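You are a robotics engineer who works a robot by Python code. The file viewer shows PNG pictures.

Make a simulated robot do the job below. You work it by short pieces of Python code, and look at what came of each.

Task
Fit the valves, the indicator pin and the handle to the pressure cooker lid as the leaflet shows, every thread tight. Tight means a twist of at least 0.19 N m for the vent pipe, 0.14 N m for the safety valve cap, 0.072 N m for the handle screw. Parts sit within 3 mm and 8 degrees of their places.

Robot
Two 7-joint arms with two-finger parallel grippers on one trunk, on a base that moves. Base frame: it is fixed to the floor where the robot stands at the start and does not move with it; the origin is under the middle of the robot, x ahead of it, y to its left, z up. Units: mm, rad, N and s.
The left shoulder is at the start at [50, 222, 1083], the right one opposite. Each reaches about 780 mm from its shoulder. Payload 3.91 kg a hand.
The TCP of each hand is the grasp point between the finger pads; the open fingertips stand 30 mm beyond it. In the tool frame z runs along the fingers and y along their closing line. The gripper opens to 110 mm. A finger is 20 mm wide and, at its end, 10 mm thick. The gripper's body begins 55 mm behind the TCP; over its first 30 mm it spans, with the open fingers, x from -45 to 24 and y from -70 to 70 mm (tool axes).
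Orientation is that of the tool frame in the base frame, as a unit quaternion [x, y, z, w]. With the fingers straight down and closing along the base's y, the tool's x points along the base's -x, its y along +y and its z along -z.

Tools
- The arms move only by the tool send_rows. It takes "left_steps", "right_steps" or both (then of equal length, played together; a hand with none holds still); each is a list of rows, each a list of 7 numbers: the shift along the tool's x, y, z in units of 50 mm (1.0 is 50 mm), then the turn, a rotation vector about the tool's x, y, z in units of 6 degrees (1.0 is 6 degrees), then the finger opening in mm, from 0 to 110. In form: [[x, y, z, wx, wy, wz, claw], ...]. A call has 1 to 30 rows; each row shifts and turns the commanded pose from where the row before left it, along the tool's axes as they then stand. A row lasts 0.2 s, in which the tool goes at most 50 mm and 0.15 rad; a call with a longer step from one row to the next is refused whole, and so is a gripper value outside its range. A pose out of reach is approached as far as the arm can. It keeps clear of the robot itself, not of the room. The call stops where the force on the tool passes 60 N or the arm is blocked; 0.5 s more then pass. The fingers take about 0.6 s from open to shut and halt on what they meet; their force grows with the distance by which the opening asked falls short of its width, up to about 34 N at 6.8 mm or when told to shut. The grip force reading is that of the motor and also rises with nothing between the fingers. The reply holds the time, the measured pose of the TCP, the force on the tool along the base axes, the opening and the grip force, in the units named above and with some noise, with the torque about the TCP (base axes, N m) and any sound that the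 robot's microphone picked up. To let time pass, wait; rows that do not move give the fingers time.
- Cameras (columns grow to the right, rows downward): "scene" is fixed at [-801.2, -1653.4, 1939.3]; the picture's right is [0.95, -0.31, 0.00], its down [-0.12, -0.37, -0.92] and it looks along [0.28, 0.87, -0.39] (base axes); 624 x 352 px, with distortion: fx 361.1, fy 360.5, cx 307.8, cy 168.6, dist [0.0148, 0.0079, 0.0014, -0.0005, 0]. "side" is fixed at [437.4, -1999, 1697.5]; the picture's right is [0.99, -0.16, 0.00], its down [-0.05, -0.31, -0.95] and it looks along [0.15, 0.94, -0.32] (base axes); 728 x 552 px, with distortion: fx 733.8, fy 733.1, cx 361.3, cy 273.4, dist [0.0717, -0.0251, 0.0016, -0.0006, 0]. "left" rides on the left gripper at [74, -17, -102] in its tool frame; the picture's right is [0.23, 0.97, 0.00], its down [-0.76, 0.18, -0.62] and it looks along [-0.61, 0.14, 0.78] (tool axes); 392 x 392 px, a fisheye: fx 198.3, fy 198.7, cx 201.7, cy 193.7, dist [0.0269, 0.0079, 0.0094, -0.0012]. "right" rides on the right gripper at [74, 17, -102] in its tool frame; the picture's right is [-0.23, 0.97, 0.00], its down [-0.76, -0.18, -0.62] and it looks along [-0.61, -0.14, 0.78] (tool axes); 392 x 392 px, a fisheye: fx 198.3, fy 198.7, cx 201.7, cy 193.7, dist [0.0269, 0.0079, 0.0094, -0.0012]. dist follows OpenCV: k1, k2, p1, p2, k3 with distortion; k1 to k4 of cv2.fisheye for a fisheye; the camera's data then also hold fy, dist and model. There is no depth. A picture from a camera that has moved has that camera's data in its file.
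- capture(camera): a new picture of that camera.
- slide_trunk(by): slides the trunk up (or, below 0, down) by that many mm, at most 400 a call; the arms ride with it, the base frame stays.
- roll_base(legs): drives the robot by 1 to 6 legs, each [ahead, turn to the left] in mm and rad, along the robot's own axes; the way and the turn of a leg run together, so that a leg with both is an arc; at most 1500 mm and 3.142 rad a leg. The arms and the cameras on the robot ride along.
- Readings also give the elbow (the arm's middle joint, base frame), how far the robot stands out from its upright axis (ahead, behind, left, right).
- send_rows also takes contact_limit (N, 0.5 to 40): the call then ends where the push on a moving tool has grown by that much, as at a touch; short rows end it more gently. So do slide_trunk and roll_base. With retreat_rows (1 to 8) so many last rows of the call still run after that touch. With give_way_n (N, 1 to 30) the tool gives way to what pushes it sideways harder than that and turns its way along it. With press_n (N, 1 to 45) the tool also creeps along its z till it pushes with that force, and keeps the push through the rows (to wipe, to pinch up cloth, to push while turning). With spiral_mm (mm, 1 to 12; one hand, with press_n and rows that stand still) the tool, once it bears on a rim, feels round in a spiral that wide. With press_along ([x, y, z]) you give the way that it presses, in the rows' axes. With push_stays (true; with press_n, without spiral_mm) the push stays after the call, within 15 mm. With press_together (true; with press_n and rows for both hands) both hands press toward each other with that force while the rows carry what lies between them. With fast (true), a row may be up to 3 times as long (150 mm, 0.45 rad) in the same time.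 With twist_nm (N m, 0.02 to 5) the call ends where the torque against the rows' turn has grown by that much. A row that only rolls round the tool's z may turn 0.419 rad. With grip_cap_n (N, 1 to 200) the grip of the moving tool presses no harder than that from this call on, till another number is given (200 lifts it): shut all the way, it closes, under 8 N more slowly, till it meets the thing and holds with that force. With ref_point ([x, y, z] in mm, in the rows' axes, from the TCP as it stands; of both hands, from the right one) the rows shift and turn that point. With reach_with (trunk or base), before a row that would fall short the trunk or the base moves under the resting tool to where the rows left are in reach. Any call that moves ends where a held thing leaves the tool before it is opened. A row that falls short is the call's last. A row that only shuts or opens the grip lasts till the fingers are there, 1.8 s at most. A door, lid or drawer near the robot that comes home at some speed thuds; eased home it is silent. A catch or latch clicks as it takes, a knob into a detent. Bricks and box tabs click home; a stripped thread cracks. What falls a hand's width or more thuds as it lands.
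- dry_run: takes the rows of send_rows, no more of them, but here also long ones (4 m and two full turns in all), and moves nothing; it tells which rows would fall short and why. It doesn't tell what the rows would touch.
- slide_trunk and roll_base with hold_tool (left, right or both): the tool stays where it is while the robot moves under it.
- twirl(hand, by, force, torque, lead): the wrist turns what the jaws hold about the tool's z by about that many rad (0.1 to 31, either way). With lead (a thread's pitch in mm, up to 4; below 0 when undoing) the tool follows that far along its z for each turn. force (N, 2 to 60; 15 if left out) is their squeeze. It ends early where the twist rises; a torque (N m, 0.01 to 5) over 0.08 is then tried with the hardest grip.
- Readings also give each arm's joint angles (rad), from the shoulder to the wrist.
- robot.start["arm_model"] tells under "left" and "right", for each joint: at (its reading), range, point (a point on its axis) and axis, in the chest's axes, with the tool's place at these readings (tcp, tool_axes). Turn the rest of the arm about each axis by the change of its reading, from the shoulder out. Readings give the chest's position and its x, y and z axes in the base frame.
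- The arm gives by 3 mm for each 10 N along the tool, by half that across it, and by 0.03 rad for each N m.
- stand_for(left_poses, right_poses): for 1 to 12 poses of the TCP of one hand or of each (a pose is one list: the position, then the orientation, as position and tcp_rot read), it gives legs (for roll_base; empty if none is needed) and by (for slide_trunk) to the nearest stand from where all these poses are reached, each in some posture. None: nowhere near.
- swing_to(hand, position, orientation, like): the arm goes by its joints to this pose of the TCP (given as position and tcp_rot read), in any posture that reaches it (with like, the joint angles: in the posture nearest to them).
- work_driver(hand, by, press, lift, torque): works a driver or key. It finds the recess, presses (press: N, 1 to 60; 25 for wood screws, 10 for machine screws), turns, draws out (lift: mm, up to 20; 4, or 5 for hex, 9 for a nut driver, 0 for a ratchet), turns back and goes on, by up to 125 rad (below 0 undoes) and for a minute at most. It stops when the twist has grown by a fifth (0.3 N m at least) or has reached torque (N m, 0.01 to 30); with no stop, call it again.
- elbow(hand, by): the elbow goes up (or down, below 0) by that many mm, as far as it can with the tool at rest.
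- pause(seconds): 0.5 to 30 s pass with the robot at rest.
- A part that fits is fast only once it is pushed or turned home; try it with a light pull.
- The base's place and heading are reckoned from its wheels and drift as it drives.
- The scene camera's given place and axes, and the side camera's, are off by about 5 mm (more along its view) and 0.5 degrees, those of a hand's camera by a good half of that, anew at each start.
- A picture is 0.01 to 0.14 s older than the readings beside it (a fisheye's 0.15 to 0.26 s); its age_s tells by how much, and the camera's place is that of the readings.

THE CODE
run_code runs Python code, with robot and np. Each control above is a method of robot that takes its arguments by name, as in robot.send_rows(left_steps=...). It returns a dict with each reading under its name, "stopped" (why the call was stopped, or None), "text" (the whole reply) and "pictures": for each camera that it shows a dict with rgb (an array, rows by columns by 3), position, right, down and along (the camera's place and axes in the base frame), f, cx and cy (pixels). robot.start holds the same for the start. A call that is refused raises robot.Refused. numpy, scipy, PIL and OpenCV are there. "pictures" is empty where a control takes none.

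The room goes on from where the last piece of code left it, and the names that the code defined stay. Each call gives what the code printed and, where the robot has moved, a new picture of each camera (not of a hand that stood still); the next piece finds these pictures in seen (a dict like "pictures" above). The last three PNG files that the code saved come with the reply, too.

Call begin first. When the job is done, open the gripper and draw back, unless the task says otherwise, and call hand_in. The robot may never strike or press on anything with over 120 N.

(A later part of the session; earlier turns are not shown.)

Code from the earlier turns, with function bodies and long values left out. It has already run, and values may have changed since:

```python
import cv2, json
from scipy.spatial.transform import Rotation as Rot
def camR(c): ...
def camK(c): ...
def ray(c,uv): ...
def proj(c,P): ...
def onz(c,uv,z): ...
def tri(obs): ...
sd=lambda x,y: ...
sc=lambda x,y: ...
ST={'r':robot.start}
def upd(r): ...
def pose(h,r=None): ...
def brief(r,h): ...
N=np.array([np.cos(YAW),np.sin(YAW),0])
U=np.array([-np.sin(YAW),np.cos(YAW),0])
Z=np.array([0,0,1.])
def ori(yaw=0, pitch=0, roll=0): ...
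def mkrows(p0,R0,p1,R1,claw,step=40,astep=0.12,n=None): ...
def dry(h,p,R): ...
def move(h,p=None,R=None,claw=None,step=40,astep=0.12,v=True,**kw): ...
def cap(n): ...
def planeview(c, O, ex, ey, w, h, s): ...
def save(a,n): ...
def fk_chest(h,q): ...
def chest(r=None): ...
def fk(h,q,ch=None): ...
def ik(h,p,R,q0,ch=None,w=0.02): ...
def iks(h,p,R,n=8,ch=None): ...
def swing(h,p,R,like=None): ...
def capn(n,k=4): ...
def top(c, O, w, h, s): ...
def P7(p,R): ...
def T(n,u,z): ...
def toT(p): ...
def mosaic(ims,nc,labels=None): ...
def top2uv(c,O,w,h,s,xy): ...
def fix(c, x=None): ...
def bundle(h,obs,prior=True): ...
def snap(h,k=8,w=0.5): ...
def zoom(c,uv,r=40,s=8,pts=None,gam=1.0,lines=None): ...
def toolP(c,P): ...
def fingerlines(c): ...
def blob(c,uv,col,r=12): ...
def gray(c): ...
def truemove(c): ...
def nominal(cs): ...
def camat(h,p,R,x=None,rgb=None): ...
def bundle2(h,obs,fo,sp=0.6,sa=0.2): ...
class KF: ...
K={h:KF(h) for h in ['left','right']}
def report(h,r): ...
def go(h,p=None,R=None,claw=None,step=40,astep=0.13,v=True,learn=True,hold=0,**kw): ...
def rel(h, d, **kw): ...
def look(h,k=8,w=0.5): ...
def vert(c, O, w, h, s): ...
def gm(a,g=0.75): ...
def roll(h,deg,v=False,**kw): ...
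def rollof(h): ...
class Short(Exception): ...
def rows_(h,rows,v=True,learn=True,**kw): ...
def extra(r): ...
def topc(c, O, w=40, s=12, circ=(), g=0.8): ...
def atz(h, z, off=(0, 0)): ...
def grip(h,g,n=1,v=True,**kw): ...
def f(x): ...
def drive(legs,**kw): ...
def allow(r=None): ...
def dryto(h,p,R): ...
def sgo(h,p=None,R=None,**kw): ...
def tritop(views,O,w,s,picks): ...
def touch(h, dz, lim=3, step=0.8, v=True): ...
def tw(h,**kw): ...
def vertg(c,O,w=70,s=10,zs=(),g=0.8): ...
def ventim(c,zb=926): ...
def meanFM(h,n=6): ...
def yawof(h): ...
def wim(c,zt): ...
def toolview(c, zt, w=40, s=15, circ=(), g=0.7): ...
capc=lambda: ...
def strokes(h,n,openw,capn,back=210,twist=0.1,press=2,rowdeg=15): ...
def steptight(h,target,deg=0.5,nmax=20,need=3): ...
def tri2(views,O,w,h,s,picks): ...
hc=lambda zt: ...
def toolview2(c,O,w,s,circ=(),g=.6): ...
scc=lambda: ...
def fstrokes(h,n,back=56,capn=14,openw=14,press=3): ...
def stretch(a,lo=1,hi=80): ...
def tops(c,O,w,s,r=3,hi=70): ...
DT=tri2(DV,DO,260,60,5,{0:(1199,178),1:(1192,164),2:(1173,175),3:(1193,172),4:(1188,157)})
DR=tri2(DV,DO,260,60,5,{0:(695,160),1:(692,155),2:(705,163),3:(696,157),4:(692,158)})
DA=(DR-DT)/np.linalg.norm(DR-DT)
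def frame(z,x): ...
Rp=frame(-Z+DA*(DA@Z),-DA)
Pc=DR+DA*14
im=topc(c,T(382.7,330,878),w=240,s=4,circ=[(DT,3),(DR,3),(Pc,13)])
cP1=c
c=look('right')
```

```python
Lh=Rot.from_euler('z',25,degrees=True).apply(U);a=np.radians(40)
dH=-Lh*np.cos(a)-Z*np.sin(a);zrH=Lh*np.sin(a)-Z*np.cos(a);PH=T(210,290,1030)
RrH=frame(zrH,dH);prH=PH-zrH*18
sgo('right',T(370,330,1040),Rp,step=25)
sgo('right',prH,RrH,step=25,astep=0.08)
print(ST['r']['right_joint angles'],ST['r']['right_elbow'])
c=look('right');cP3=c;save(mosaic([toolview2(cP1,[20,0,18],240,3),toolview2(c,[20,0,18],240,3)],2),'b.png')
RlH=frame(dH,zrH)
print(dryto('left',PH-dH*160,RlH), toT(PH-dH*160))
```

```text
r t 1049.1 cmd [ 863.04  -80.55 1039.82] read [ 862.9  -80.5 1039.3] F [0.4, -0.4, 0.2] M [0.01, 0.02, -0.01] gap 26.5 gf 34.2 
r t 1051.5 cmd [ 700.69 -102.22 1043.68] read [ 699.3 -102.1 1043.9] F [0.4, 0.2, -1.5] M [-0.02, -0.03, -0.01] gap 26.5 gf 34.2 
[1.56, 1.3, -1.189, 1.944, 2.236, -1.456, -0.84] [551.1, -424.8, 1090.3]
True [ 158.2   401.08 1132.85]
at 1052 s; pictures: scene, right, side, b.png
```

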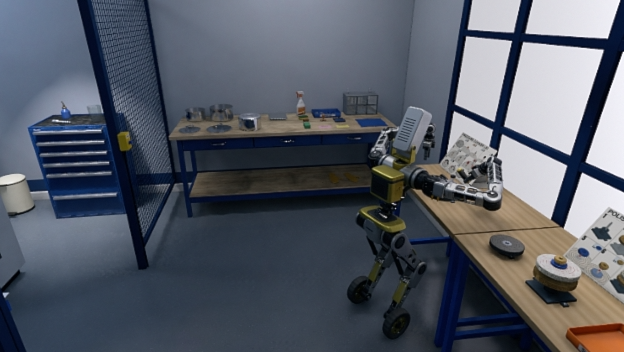

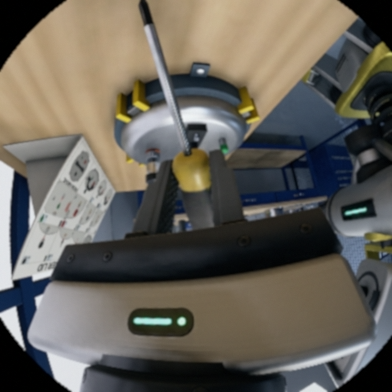

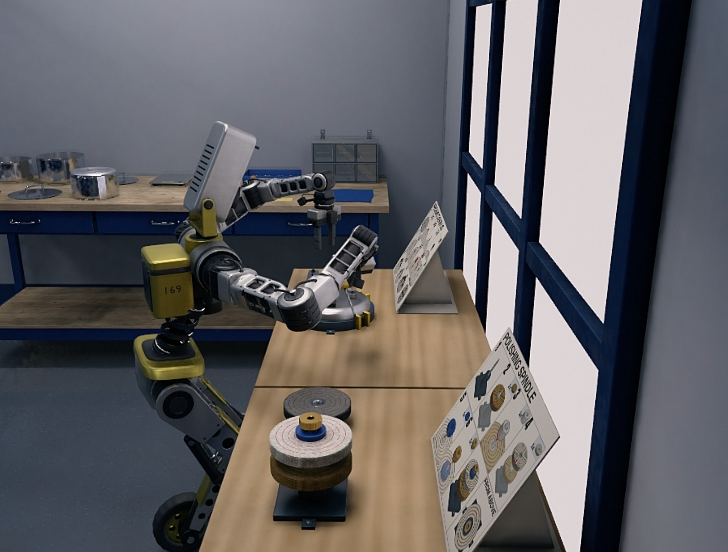

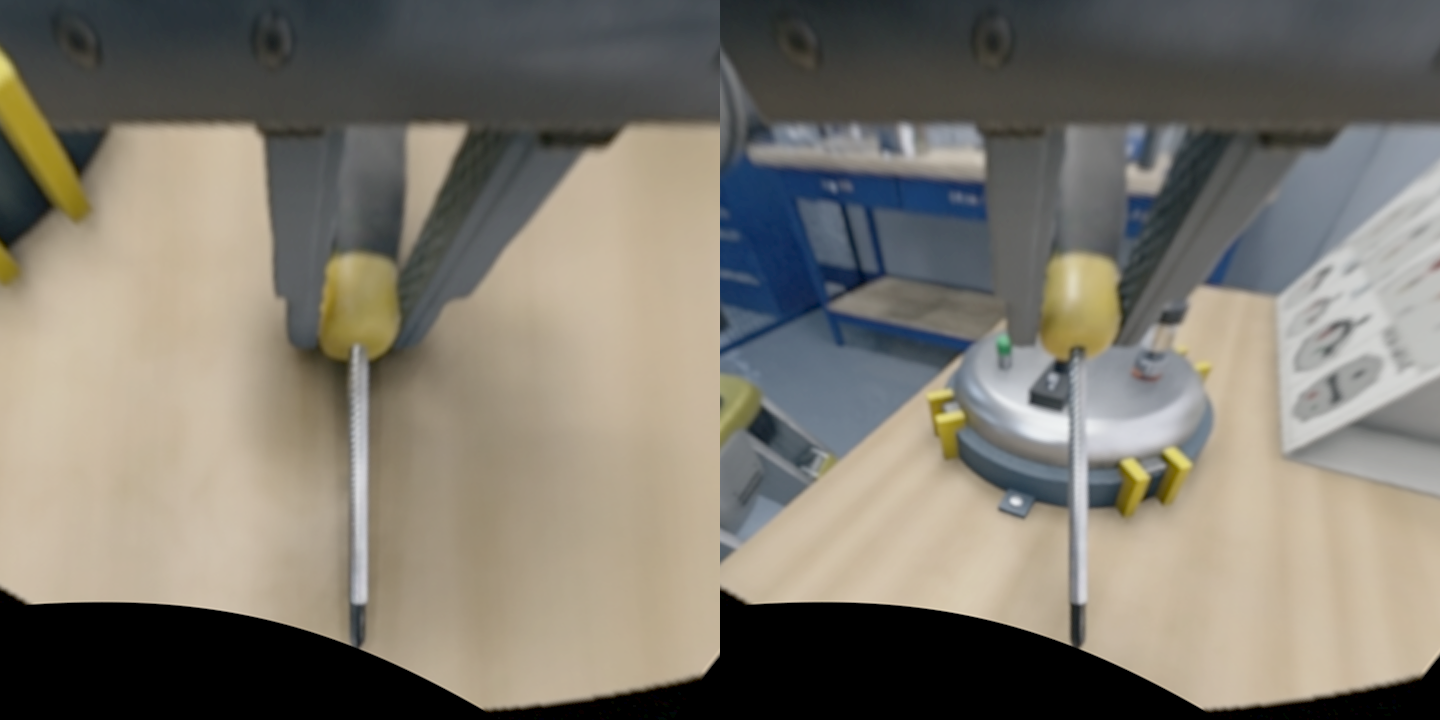

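```python
sgo('left',T(150,600,1120),None,claw=60)
sgo('left',PH-dH*150,RlH,claw=60,astep=0.1)
print(ST['r']['left_joint angles'],ST['r']['left_elbow'])
cA=look('left')
Rl2=RlH*Rot.from_euler('z',-75,degrees=True)
print(Rl2.apply([1,0,0])@N)
sgo('left',PH-dH*150,Rl2);cB=look('left')
Rl3=RlH*Rot.from_euler('z',75,degrees=True)
sgo('left',PH-dH*150,RlH);sgo('left',PH-dH*150,Rl3);cC=look('left')
def axview(c,P,d,w=260,h=60,s=5,g=.7,marks=()):
    e=np.cross(d,P-c['position']);e/=np.linalg.norm(e)
    im=gm(planeview(c,P,d,e,w,h,s),g).copy()
    y=int(h*s/2)
    for x in range(0,w*s,5*s):cv2.circle(im,(x,y),1,(255,0,0),-1)
    for m in marks:cv2.line(im,(int((m+w/2)*s),0),(int((m+w/2)*s),20),(0,255,255),1)
    return im,e
ims=[axview(c,PH,dH,marks=(-87,0,16,117))[0] for c in (cA,cB,cC)]
save(mosaic(ims,1),'a.png')
save(mosaic([gm(c['rgb']) for c in (cA,cB,cC)],3),'b.png')
```

```text
l t 1053.0 cmd [ 694.8   223.62 1120.53] read [ 694.5  222.4 1121.4] F [0.0, 0.3, -0.9] M [0.01, 0.02, 0.0] gap 60.3 gf 0.0 
l t 1055.6 cmd [ 669.38   19.41 1126.67] read [ 669.4   18.7 1127.1] F [-0.3, 0.3, 0.6] M [0.0, -0.01, 0.05] gap 60.3 gf 0.1 
[1.801, 0.363, -1.288, 1.758, 1.946, -1.011, -0.108] [517.8, 405.6, 1158.3]
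-0.9457352705922857
l t 1058.7 cmd [ 669.42   19.87 1126.41] read [ 669.6   18.6 1127.5] F [-1.1, 0.3, 0.1] M [-0.03, 0.04, 0.02] gap 60.3 gf 0.0 
l t 1061.8 cmd [ 669.48   19.33 1126.51] read [ 669.6   18.4 1126.7] F [-0.1, -0.1, 0.8] M [0.0, 0.03, 0.0] gap 60.3 gf 0.1 
l t 1064.4 cmd [ 669.64   19.79 1126.76] read [ 670.2   19.6 1127.5] F [-0.2, -0.3, 0.0] M [0.01, 0.03, 0.06] gap 60.3 gf 0.0
at 1065 s; pictures: scene, left, side, a.png, b.png
```

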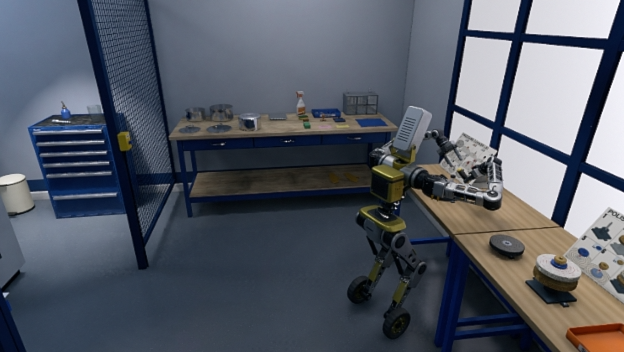

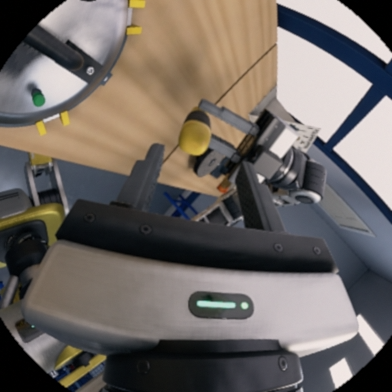

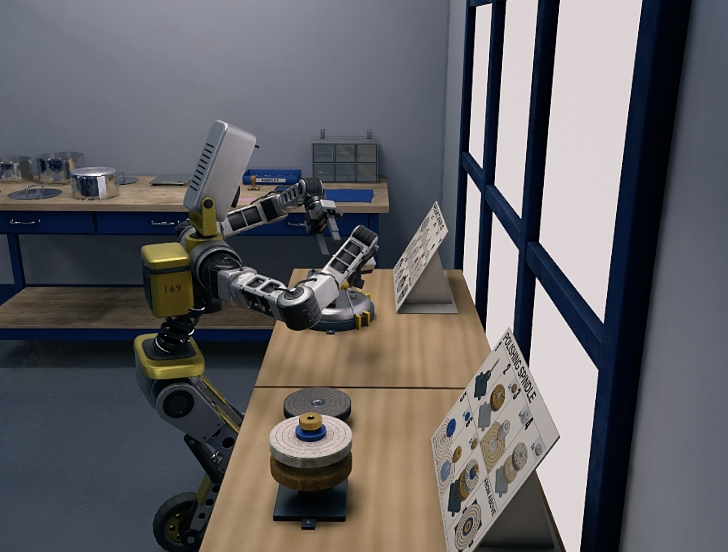

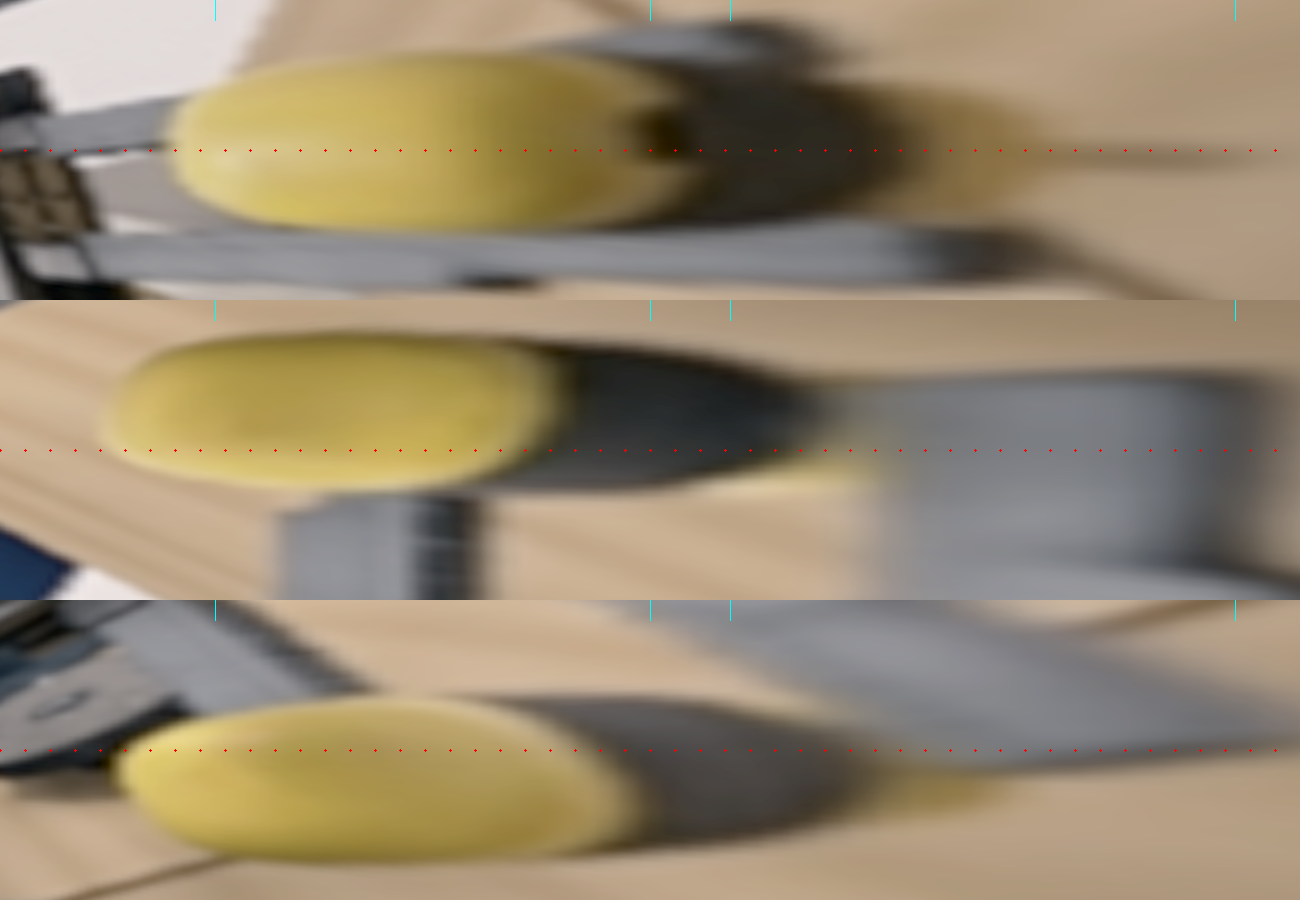

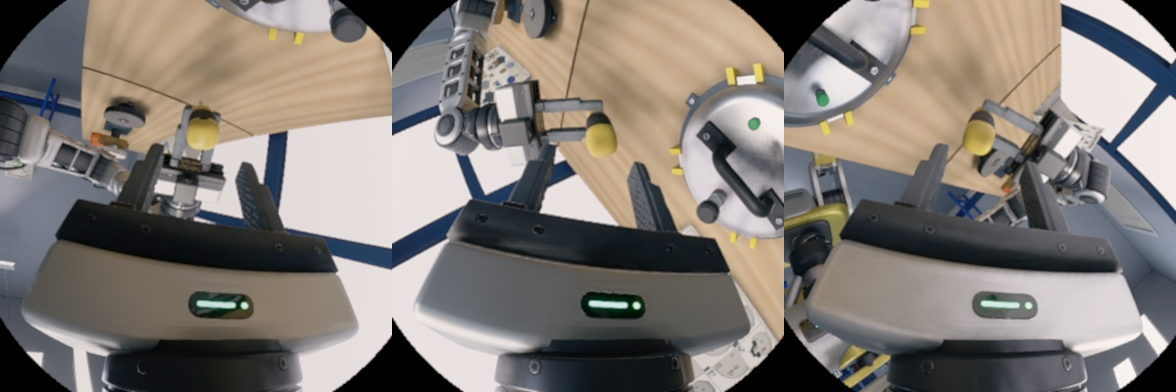

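```python
Fh=np.cross(dH,zrH);Fh*=np.sign(Fh@N);print(Fh)
def vpose(side,ang,dist,P=PH):
    a=np.radians(ang);z=dH*np.cos(a)-side*Fh*np.sin(a);R=frame(z,side*Fh)
    return P-z*dist,R
q0=np.array(ST['r']['left_joint angles'])
for side in (1,-1):
    for ang in (25,35):
        p,R=vpose(side,ang,150);q=ik('left',p,R,q0);print(side,ang,toT(p),q[0],round(q[1],1),round(q[3],2),q[4])
print(Rl3.apply([1,0,0])@Fh)
```

```text
[ 0.97  0.25 -0.  ]
1 25 [ 223.44  411.17 1117.38] [ 1.58  0.03 -1.02  1.03  2.13 -1.56 -2.2 ] 0.0 0.43 [ 564.72  321.71 1101.51]
1 35 [ 248.2   411.67 1108.98] [ 1.66 -0.21 -1.    0.47  2.17 -1.83 -2.46] 0.1 0.18 [ 570.29  250.2  1125.2 ]
-1 25 [ 108.53  357.59 1117.38] [ 1.83  0.26 -1.23  2.18  1.22 -1.22  2.29] 0.0 0.34 [ 531.44  381.54 1169.84]
-1 35 [  92.25  338.95 1108.98] [ 1.9   0.12 -1.28  2.25  1.03 -1.41  2.55] 0.0 0.26 [ 541.57  340.5  1188.54]
0.9659258262890681
at 1065 s; pictures: none, as the robot has not moved
```

```python
p,R=vpose(1,27,150);sgo('left',p+Fh*15,R,astep=0.1);cD=look('left')
sgo('left',PH-dH*160,Rl3);sgo('left',PH-dH*160,RlH);sgo('left',PH-dH*160,Rl2)
p,R=vpose(-1,27,150);sgo('left',p-Fh*15,R,astep=0.1);cE=look('left')
def pv(c,w=280,h=70,s=5):
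    im=gm(planeview(c,PH,dH,zrH,w,h,s),.7).copy();y=int(h*s/2)
    for x in range(0,w*s,5*s):cv2.circle(im,(x,y),1,(255,0,0),-1)
    return im
save(mosaic([pv(cD),pv(cE)],1),'a.png')
save(mosaic([cv2.resize(gm(c['rgb']),None,fx=2,fy=2,interpolation=cv2.INTER_CUBIC) for c in (cD,cE)],2),'b.png')
```

```text
l t 1066.5 cmd [ 753.08   28.82 1115.91] read [ 753.4   28.9 1115.9] F [-0.9, 1.3, 0.2] M [0.0, 0.02, 0.01] gap 60.3 gf 0.0 
l t 1068.4 cmd [ 667.44   27.37 1132.73] read [ 667.4   27.6 1132.5] F [-0.3, -0.2, 0.2] M [0.0, 0.02, -0.01] gap 60.3 gf 0.1 
l t 1071.0 cmd [ 667.46   27.26 1132.86] read [ 667.4   27.7 1132.6] F [0.1, -0.4, -0.5] M [0.0, 0.0, 0.0] gap 60.3 gf 0.0 
l t 1073.6 cmd [ 667.64   27.12 1133.07] read [ 668.    26.8 1133.5] F [-0.3, 0.4, 1.1] M [0.02, 0.0, 0.02] gap 60.3 gf 0.2 
l t 1075.2 cmd [ 591.76  -13.47 1115.41] read [ 590.8  -13.8 1114.4] F [-0.9, 0.4, 0.4] M [-0.03, 0.0, -0.02] gap 60.3 gf 0.0
at 1076 s; pictures: scene, left, side, a.png, b.png
```

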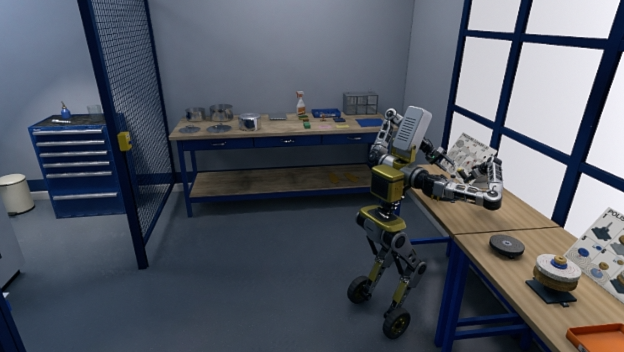

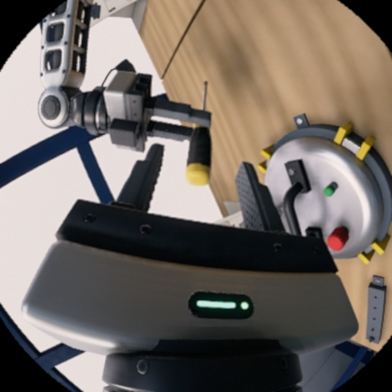

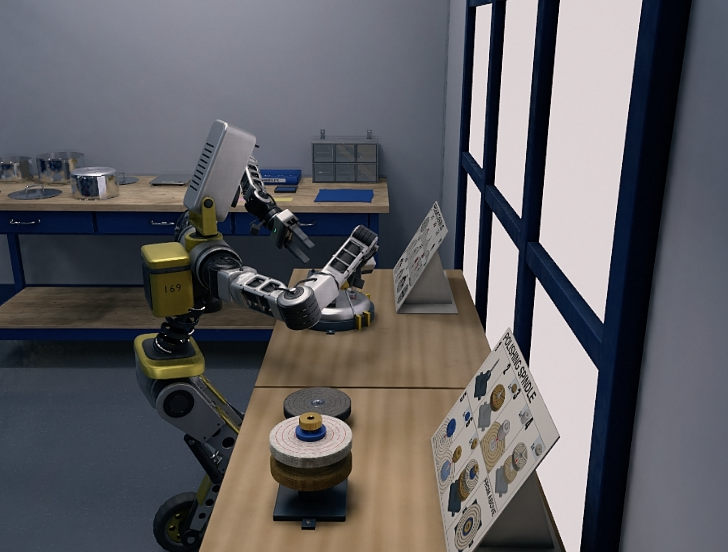

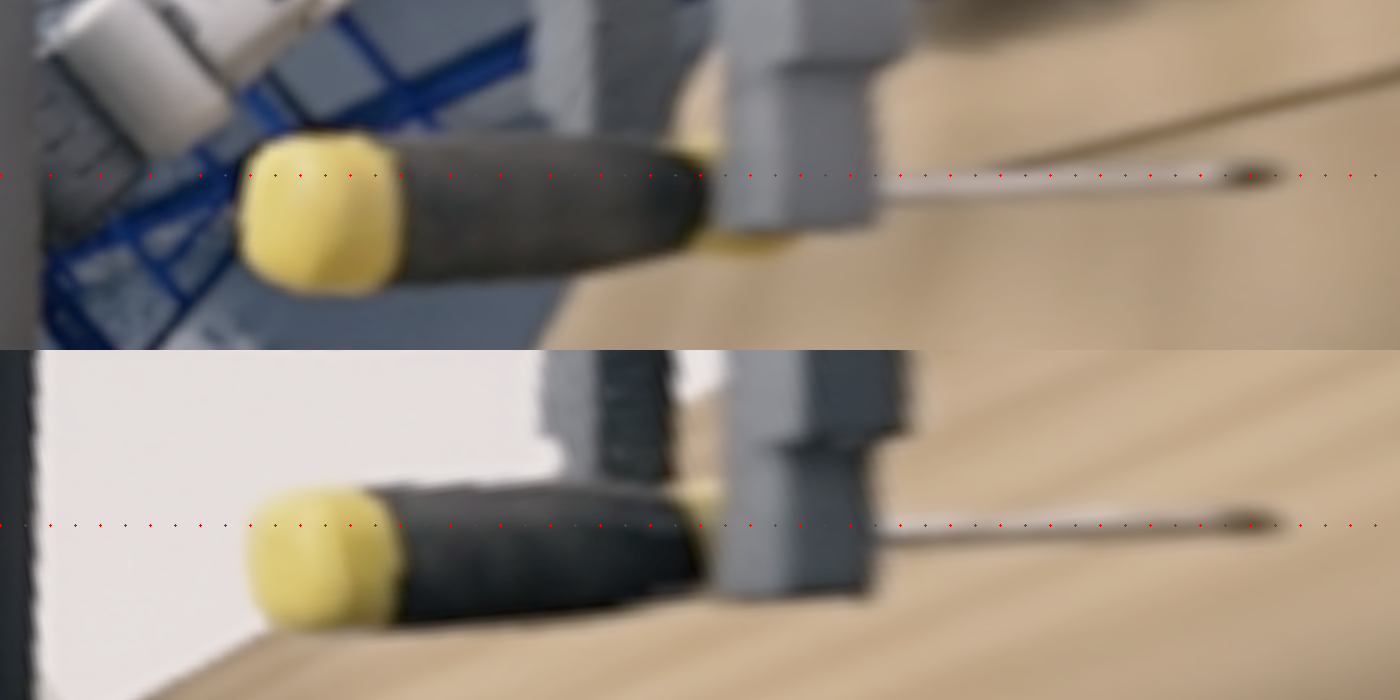

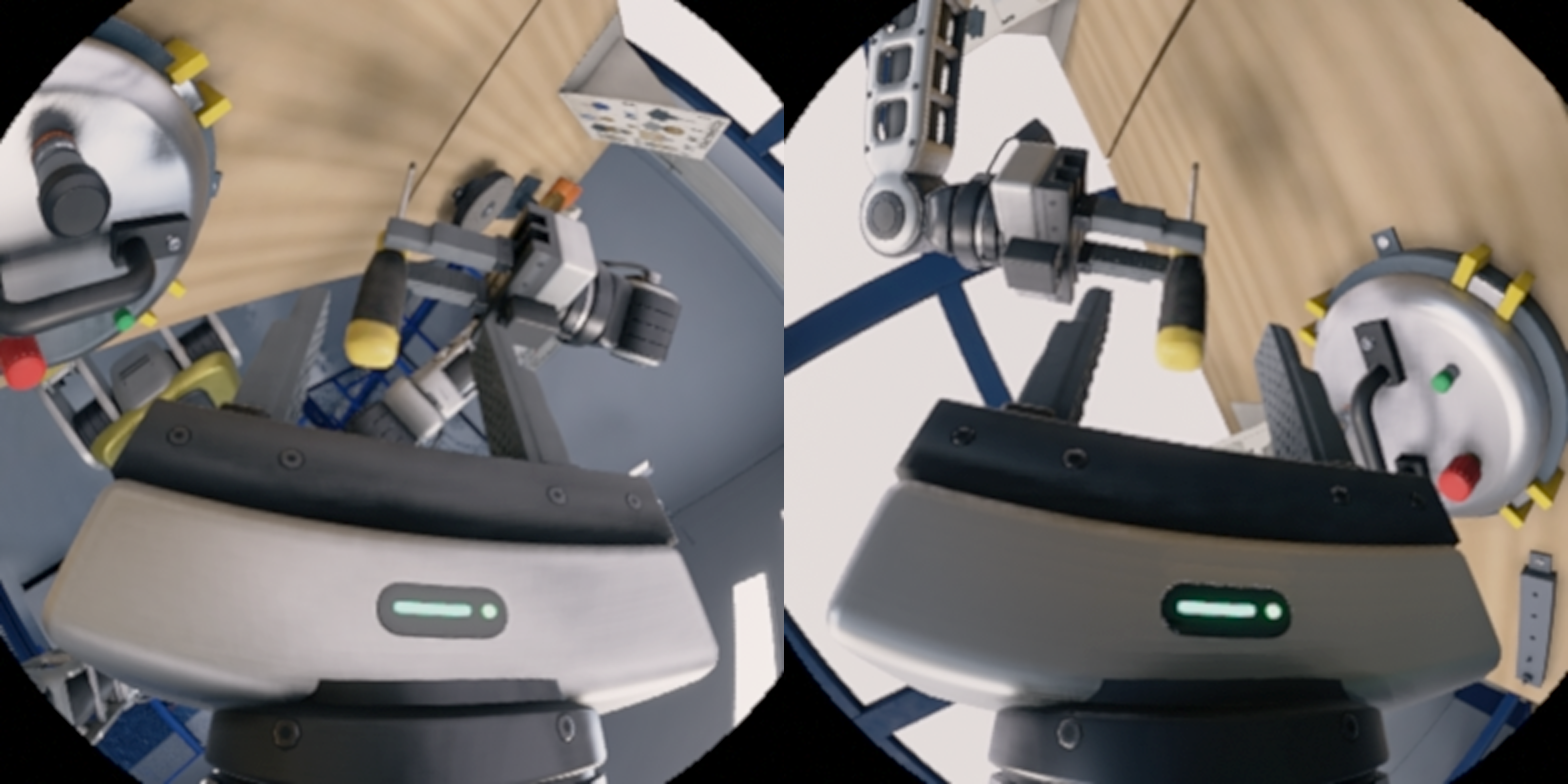

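```python
A0=PH+4.0*zrH;d2=dH-0.041*zrH;d2/=np.linalg.norm(d2)
RlG=frame(d2,zrH)
sgo('left',PH-dH*160,Rl2);sgo('left',A0-d2*150,RlG,claw=52)
sgo('left',A0-d2*125,RlG)
r=go('left',A0-d2*52,RlG,step=5,contact_limit=4)
c=look('left');cF=c
im,e=axview(c,A0,d2,marks=(-89,0,16,116));print(e@Fh)
save(im,'a.png');save(cv2.resize(gm(c['rgb']),None,fx=2.4,fy=2.4,interpolation=cv2.INTER_CUBIC),'b.png')
report('left',ST['r']);report('right',ST['r'])
```

```text
l t 1077.1 cmd [ 667.23   27.25 1133.31] read [ 666.7   27.2 1134.4] F [-0.8, -0.3, 0.7] M [-0.01, 0.01, 0.05] gap 60.3 gf 0.0 
l t 1079.7 cmd [ 668.07   26.2  1118.61] read [ 668.8   26.5 1118.7] F [-0.2, 0.5, -1.5] M [-0.01, -0.01, 0.01] gap 52.1 gf 0.0 
l t 1080.4 cmd [ 672.98    7.   1103.42] read [ 673.6    7.2 1103.8] F [-0.4, -0.2, -0.7] M [-0.04, -0.01, -0.02] gap 52.1 gf 0.1 
l t 1083.8 cmd [ 687.58  -48.99 1058.48] read [ 688.   -49.1 1057.8] F [0.4, 0.0, -0.6] M [0.0, -0.01, 0.03] gap 52.1 gf 0.1 
-0.9743469955075575
l t 1084.3 cmd [ 687.58  -48.99 1058.48] read [ 687.9  -49.1 1057.9] F [0.11, -0.34, -0.03] M [-0.01, -0.04, 0.02] gap 52.1 gf 0.0 
r t 1084.3 cmd [ 700.69 -102.22 1043.68] read [ 701.1 -102.6 1044.1] F [-0.09, 0.4, -1.04] M [0.01, 0.02, -0.02] gap 26.5 gf 34.6
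at 1084 s; pictures: scene, left, side, a.png, b.png
```

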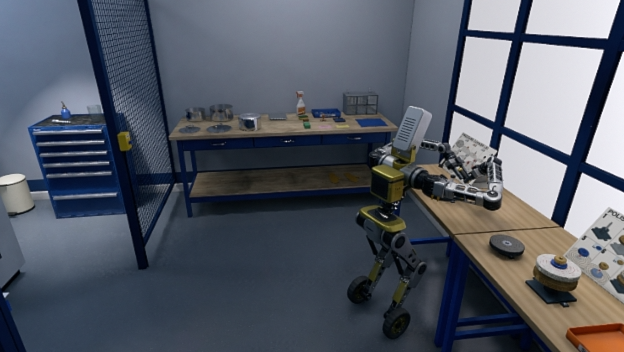

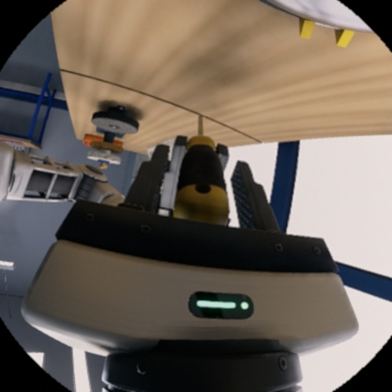

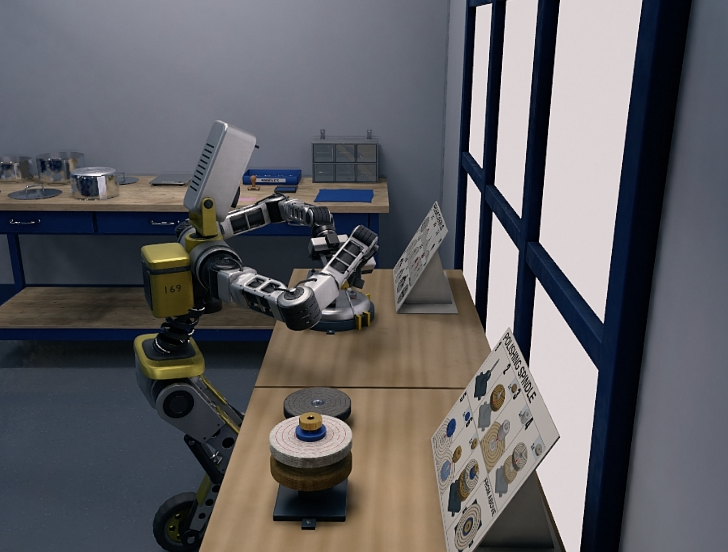

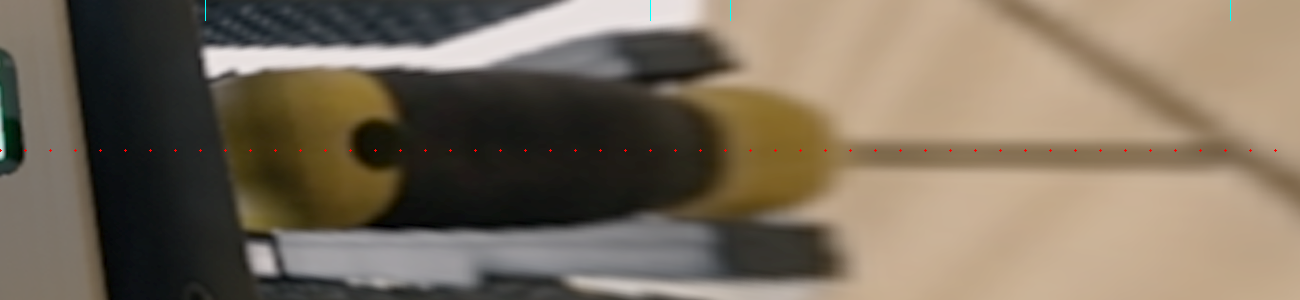

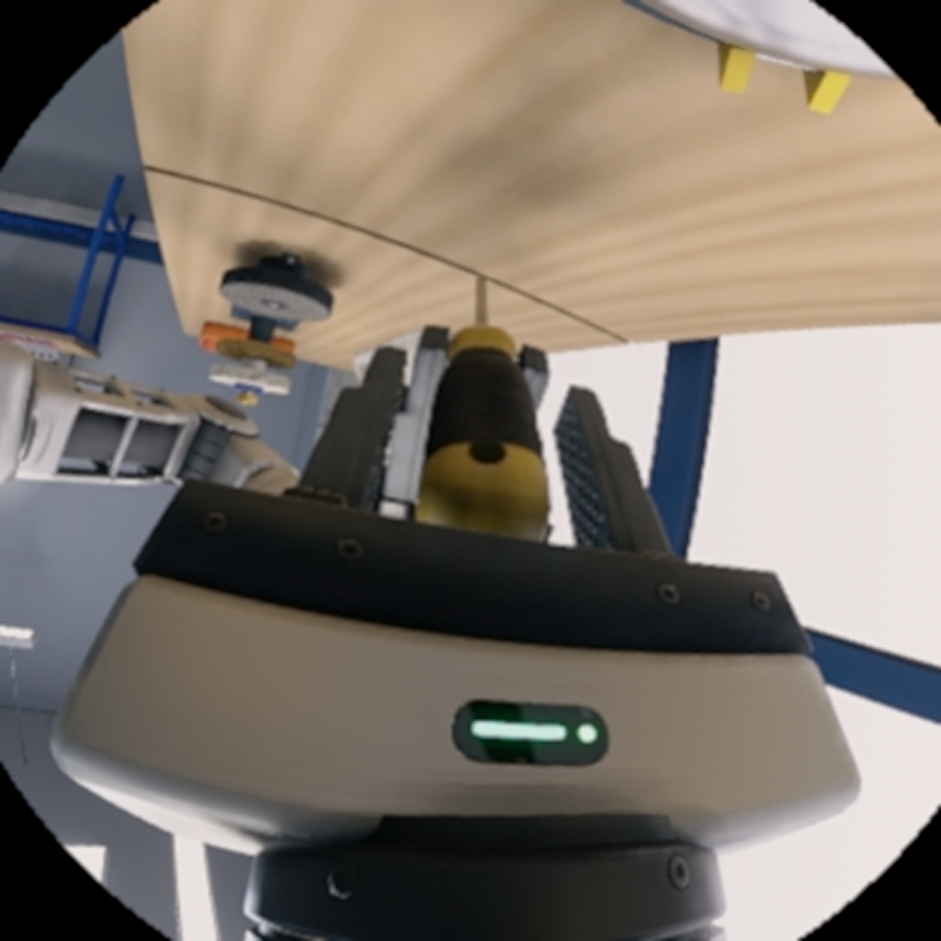

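```python
r=grip('left',0,grip_cap_n=10);r=grip('left',0,n=3);report('right',r)
r=grip('left',0,grip_cap_n=200);r=grip('left',0,n=4);report('right',r)
HO=dict(l=(K['left'].p.copy(),K['left'].R),r=(K['right'].p.copy(),K['right'].R))
```

```text
l t 1086.1 cmd [ 687.58  -48.99 1058.48] read [ 687.9  -49.1 1057.9] F [-0.19, -0.2, -0.06] M [-0.03, 0.01, -0.01] gap 33.4 gf 7.4 
l t 1086.8 cmd [ 687.58  -48.99 1058.48] read [ 687.9  -49.1 1057.9] F [-0.73, 0.05, 0.03] M [-0.02, 0.01, -0.02] gap 33.4 gf 7.3 
r t 1086.8 cmd [ 700.69 -102.22 1043.68] read [ 701.3 -102.6 1044.1] F [0.77, 0.58, -0.68] M [-0.02, -0.04, -0.06] gap 26.5 gf 34.1 
l t 1087.5 cmd [ 687.58  -48.99 1058.48] read [ 687.9  -49.1 1057.9] F [-0.75, 0.14, -0.13] M [-0.01, 0.01, 0.01] gap 32.5 gf 32.3 
l t 1088.4 cmd [ 687.58  -48.99 1058.48] read [ 687.9  -49.1 1057.9] F [-0.63, -0.04, -0.12] M [0.01, 0.0, 0.02] gap 32.5 gf 32.2 
r t 1088.4 cmd [ 700.69 -102.22 1043.68] read [ 701.2 -102.6 1044.1] F [0.7, -0.16, -0.69] M [0.04, 0.02, -0.03] gap 26.5 gf 34.1
at 1088 s; pictures: scene, left, side
```

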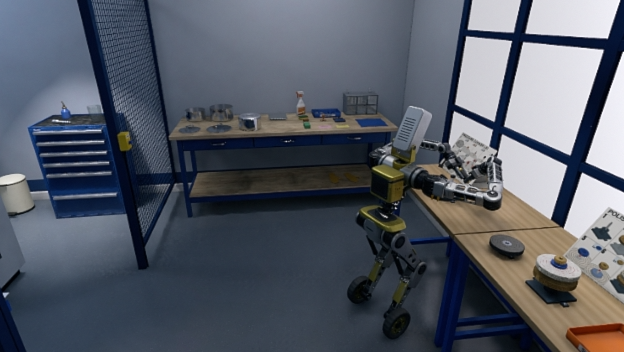

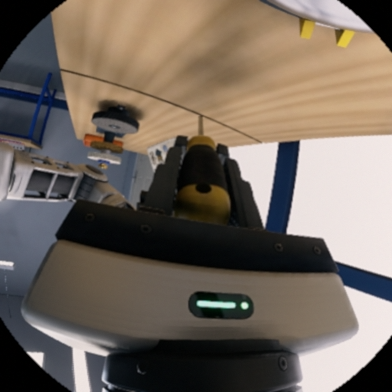

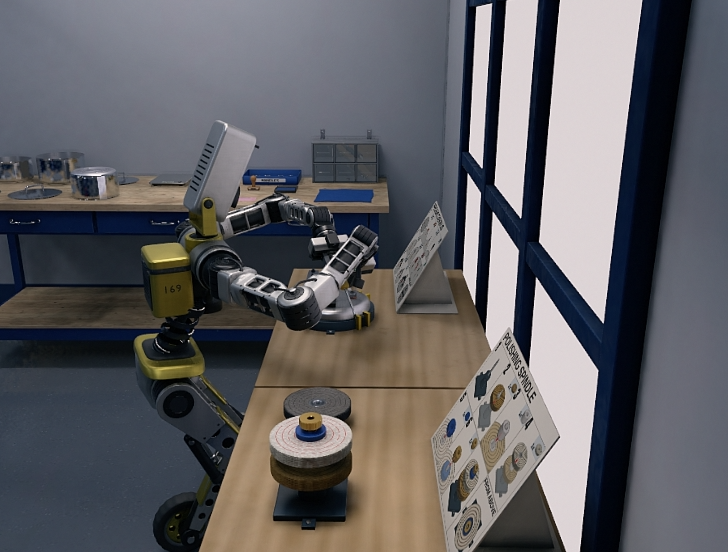

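```python
r=grip('right',50,n=2);report('left',r)
rel('right',-zrH*60,step=10)
c=look('left');cG=c;report('left',ST['r'])
im,e=axview(c,A0,d2,marks=(-89,0,16,116));im0,_=axview(cF,A0,d2,marks=(-89,0,16,116))
save(mosaic([im0,im],1),'a.png')
c=look('right');save(cv2.resize(gm(c['rgb']),None,fx=2.4,fy=2.4,interpolation=cv2.INTER_CUBIC),'b.png')
```

```text
r t 1089.2 cmd [ 700.69 -102.22 1043.68] read [ 701.4 -102.6 1044.2] F [0.28, -0.18, -0.26] M [0.0, 0.01, 0.03] gap 50.4 gf 0.1 
l t 1089.2 cmd [ 687.58  -48.99 1058.48] read [ 688.1  -49.1 1057.6] F [-0.25, -0.19, 0.02] M [0.06, 0.0, 0.01] gap 32.5 gf 32.2 
r t 1091.0 cmd [ 710.47 -139.53 1089.65] read [ 710.3 -140.4 1090. ] F [0.5, 0.5, 0.1] M [-0.04, -0.01, 0.0] gap 50.4 gf 0.1 
l t 1091.5 cmd [ 687.58  -48.99 1058.48] read [ 688.   -49.1 1057.7] F [0.23, 0.14, 0.09] M [0.03, 0.02, 0.03] gap 32.5 gf 31.6
at 1092 s; pictures: scene, right, side, a.png, b.png
```

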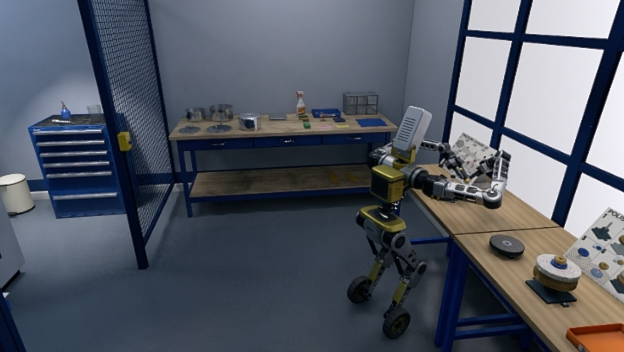

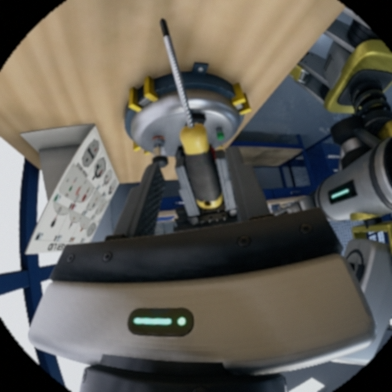

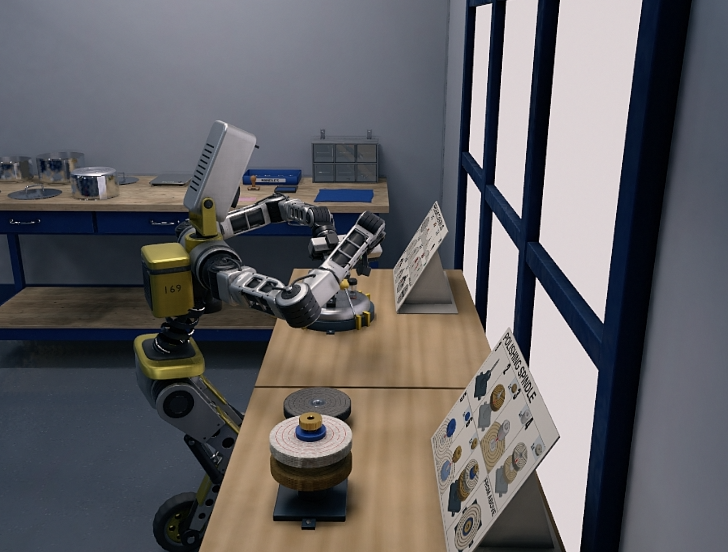

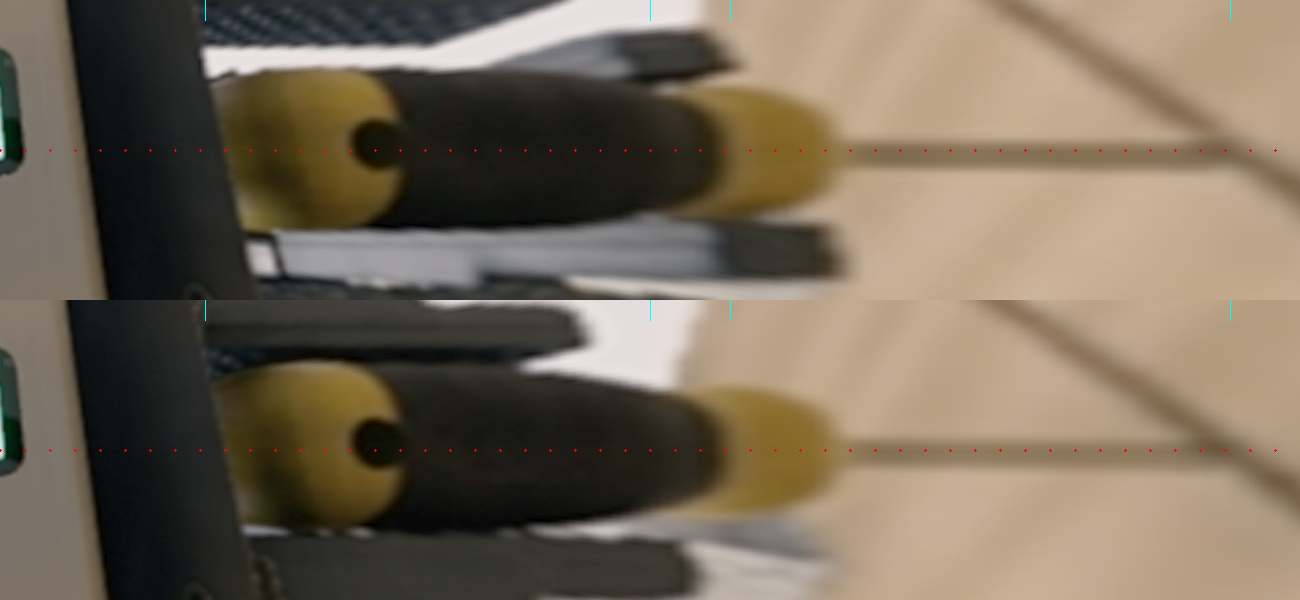

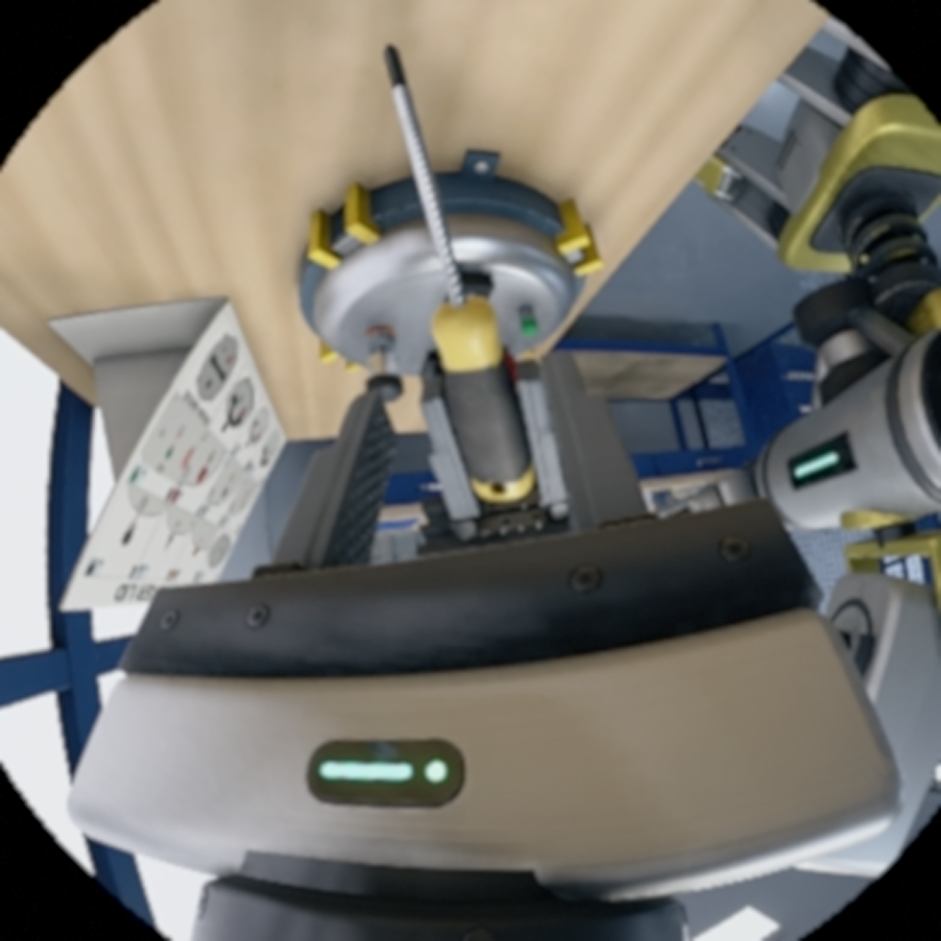

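```python
rel('right',dH*70,step=20)
cs_=[]
for ang in (0,90,0,-90,0):
    go('left',HO['l'][0],HO['l'][1]*Rot.from_euler('z',ang,degrees=True),v=False,learn=False)
    c=look('right');cs_.append(c)
TP=A0+d2*100
ims=[]
for c in cs_:
    im=gm(planeview(c,TP,Fh,d2,24,50,12),.7).copy()
    for y in range(0,600,24):cv2.circle(im,(144,y),1,(255,0,0),-1)
    ims.append(im)
save(mosaic(ims,5,[0,90,0,-90,0]),'a.png')
# shaft centre in bright part
for c in cs_:
    im=planeview(c,A0+d2*90,Fh,d2,24,10,12).astype(float);b=(im[...,2]-im[...,0]).mean(0);b=b-np.median(np.r_[b[:40],b[-40:]]);w=np.clip(b-0.4*b.max(),0,None)
    print(((w*(np.arange(len(w))+.5)).sum()/w.sum())/12-12)
print(HO['l'][1].inv().apply(Fh))
```

```text
r t 1093.2 cmd [ 724.07 -191.4  1044.65] read [ 724.6 -191.7 1045.4] F [0.9, 0.9, 0.0] M [-0.03, 0.0, -0.03] gap 50.4 gf 0.0 
-8.666368999296424
-9.730041727563492
-8.903266700192775
-8.959765665903754
-9.472683207885648
[-0.  1.  0.]
at 1108 s; pictures: scene, right, side, a.png
```

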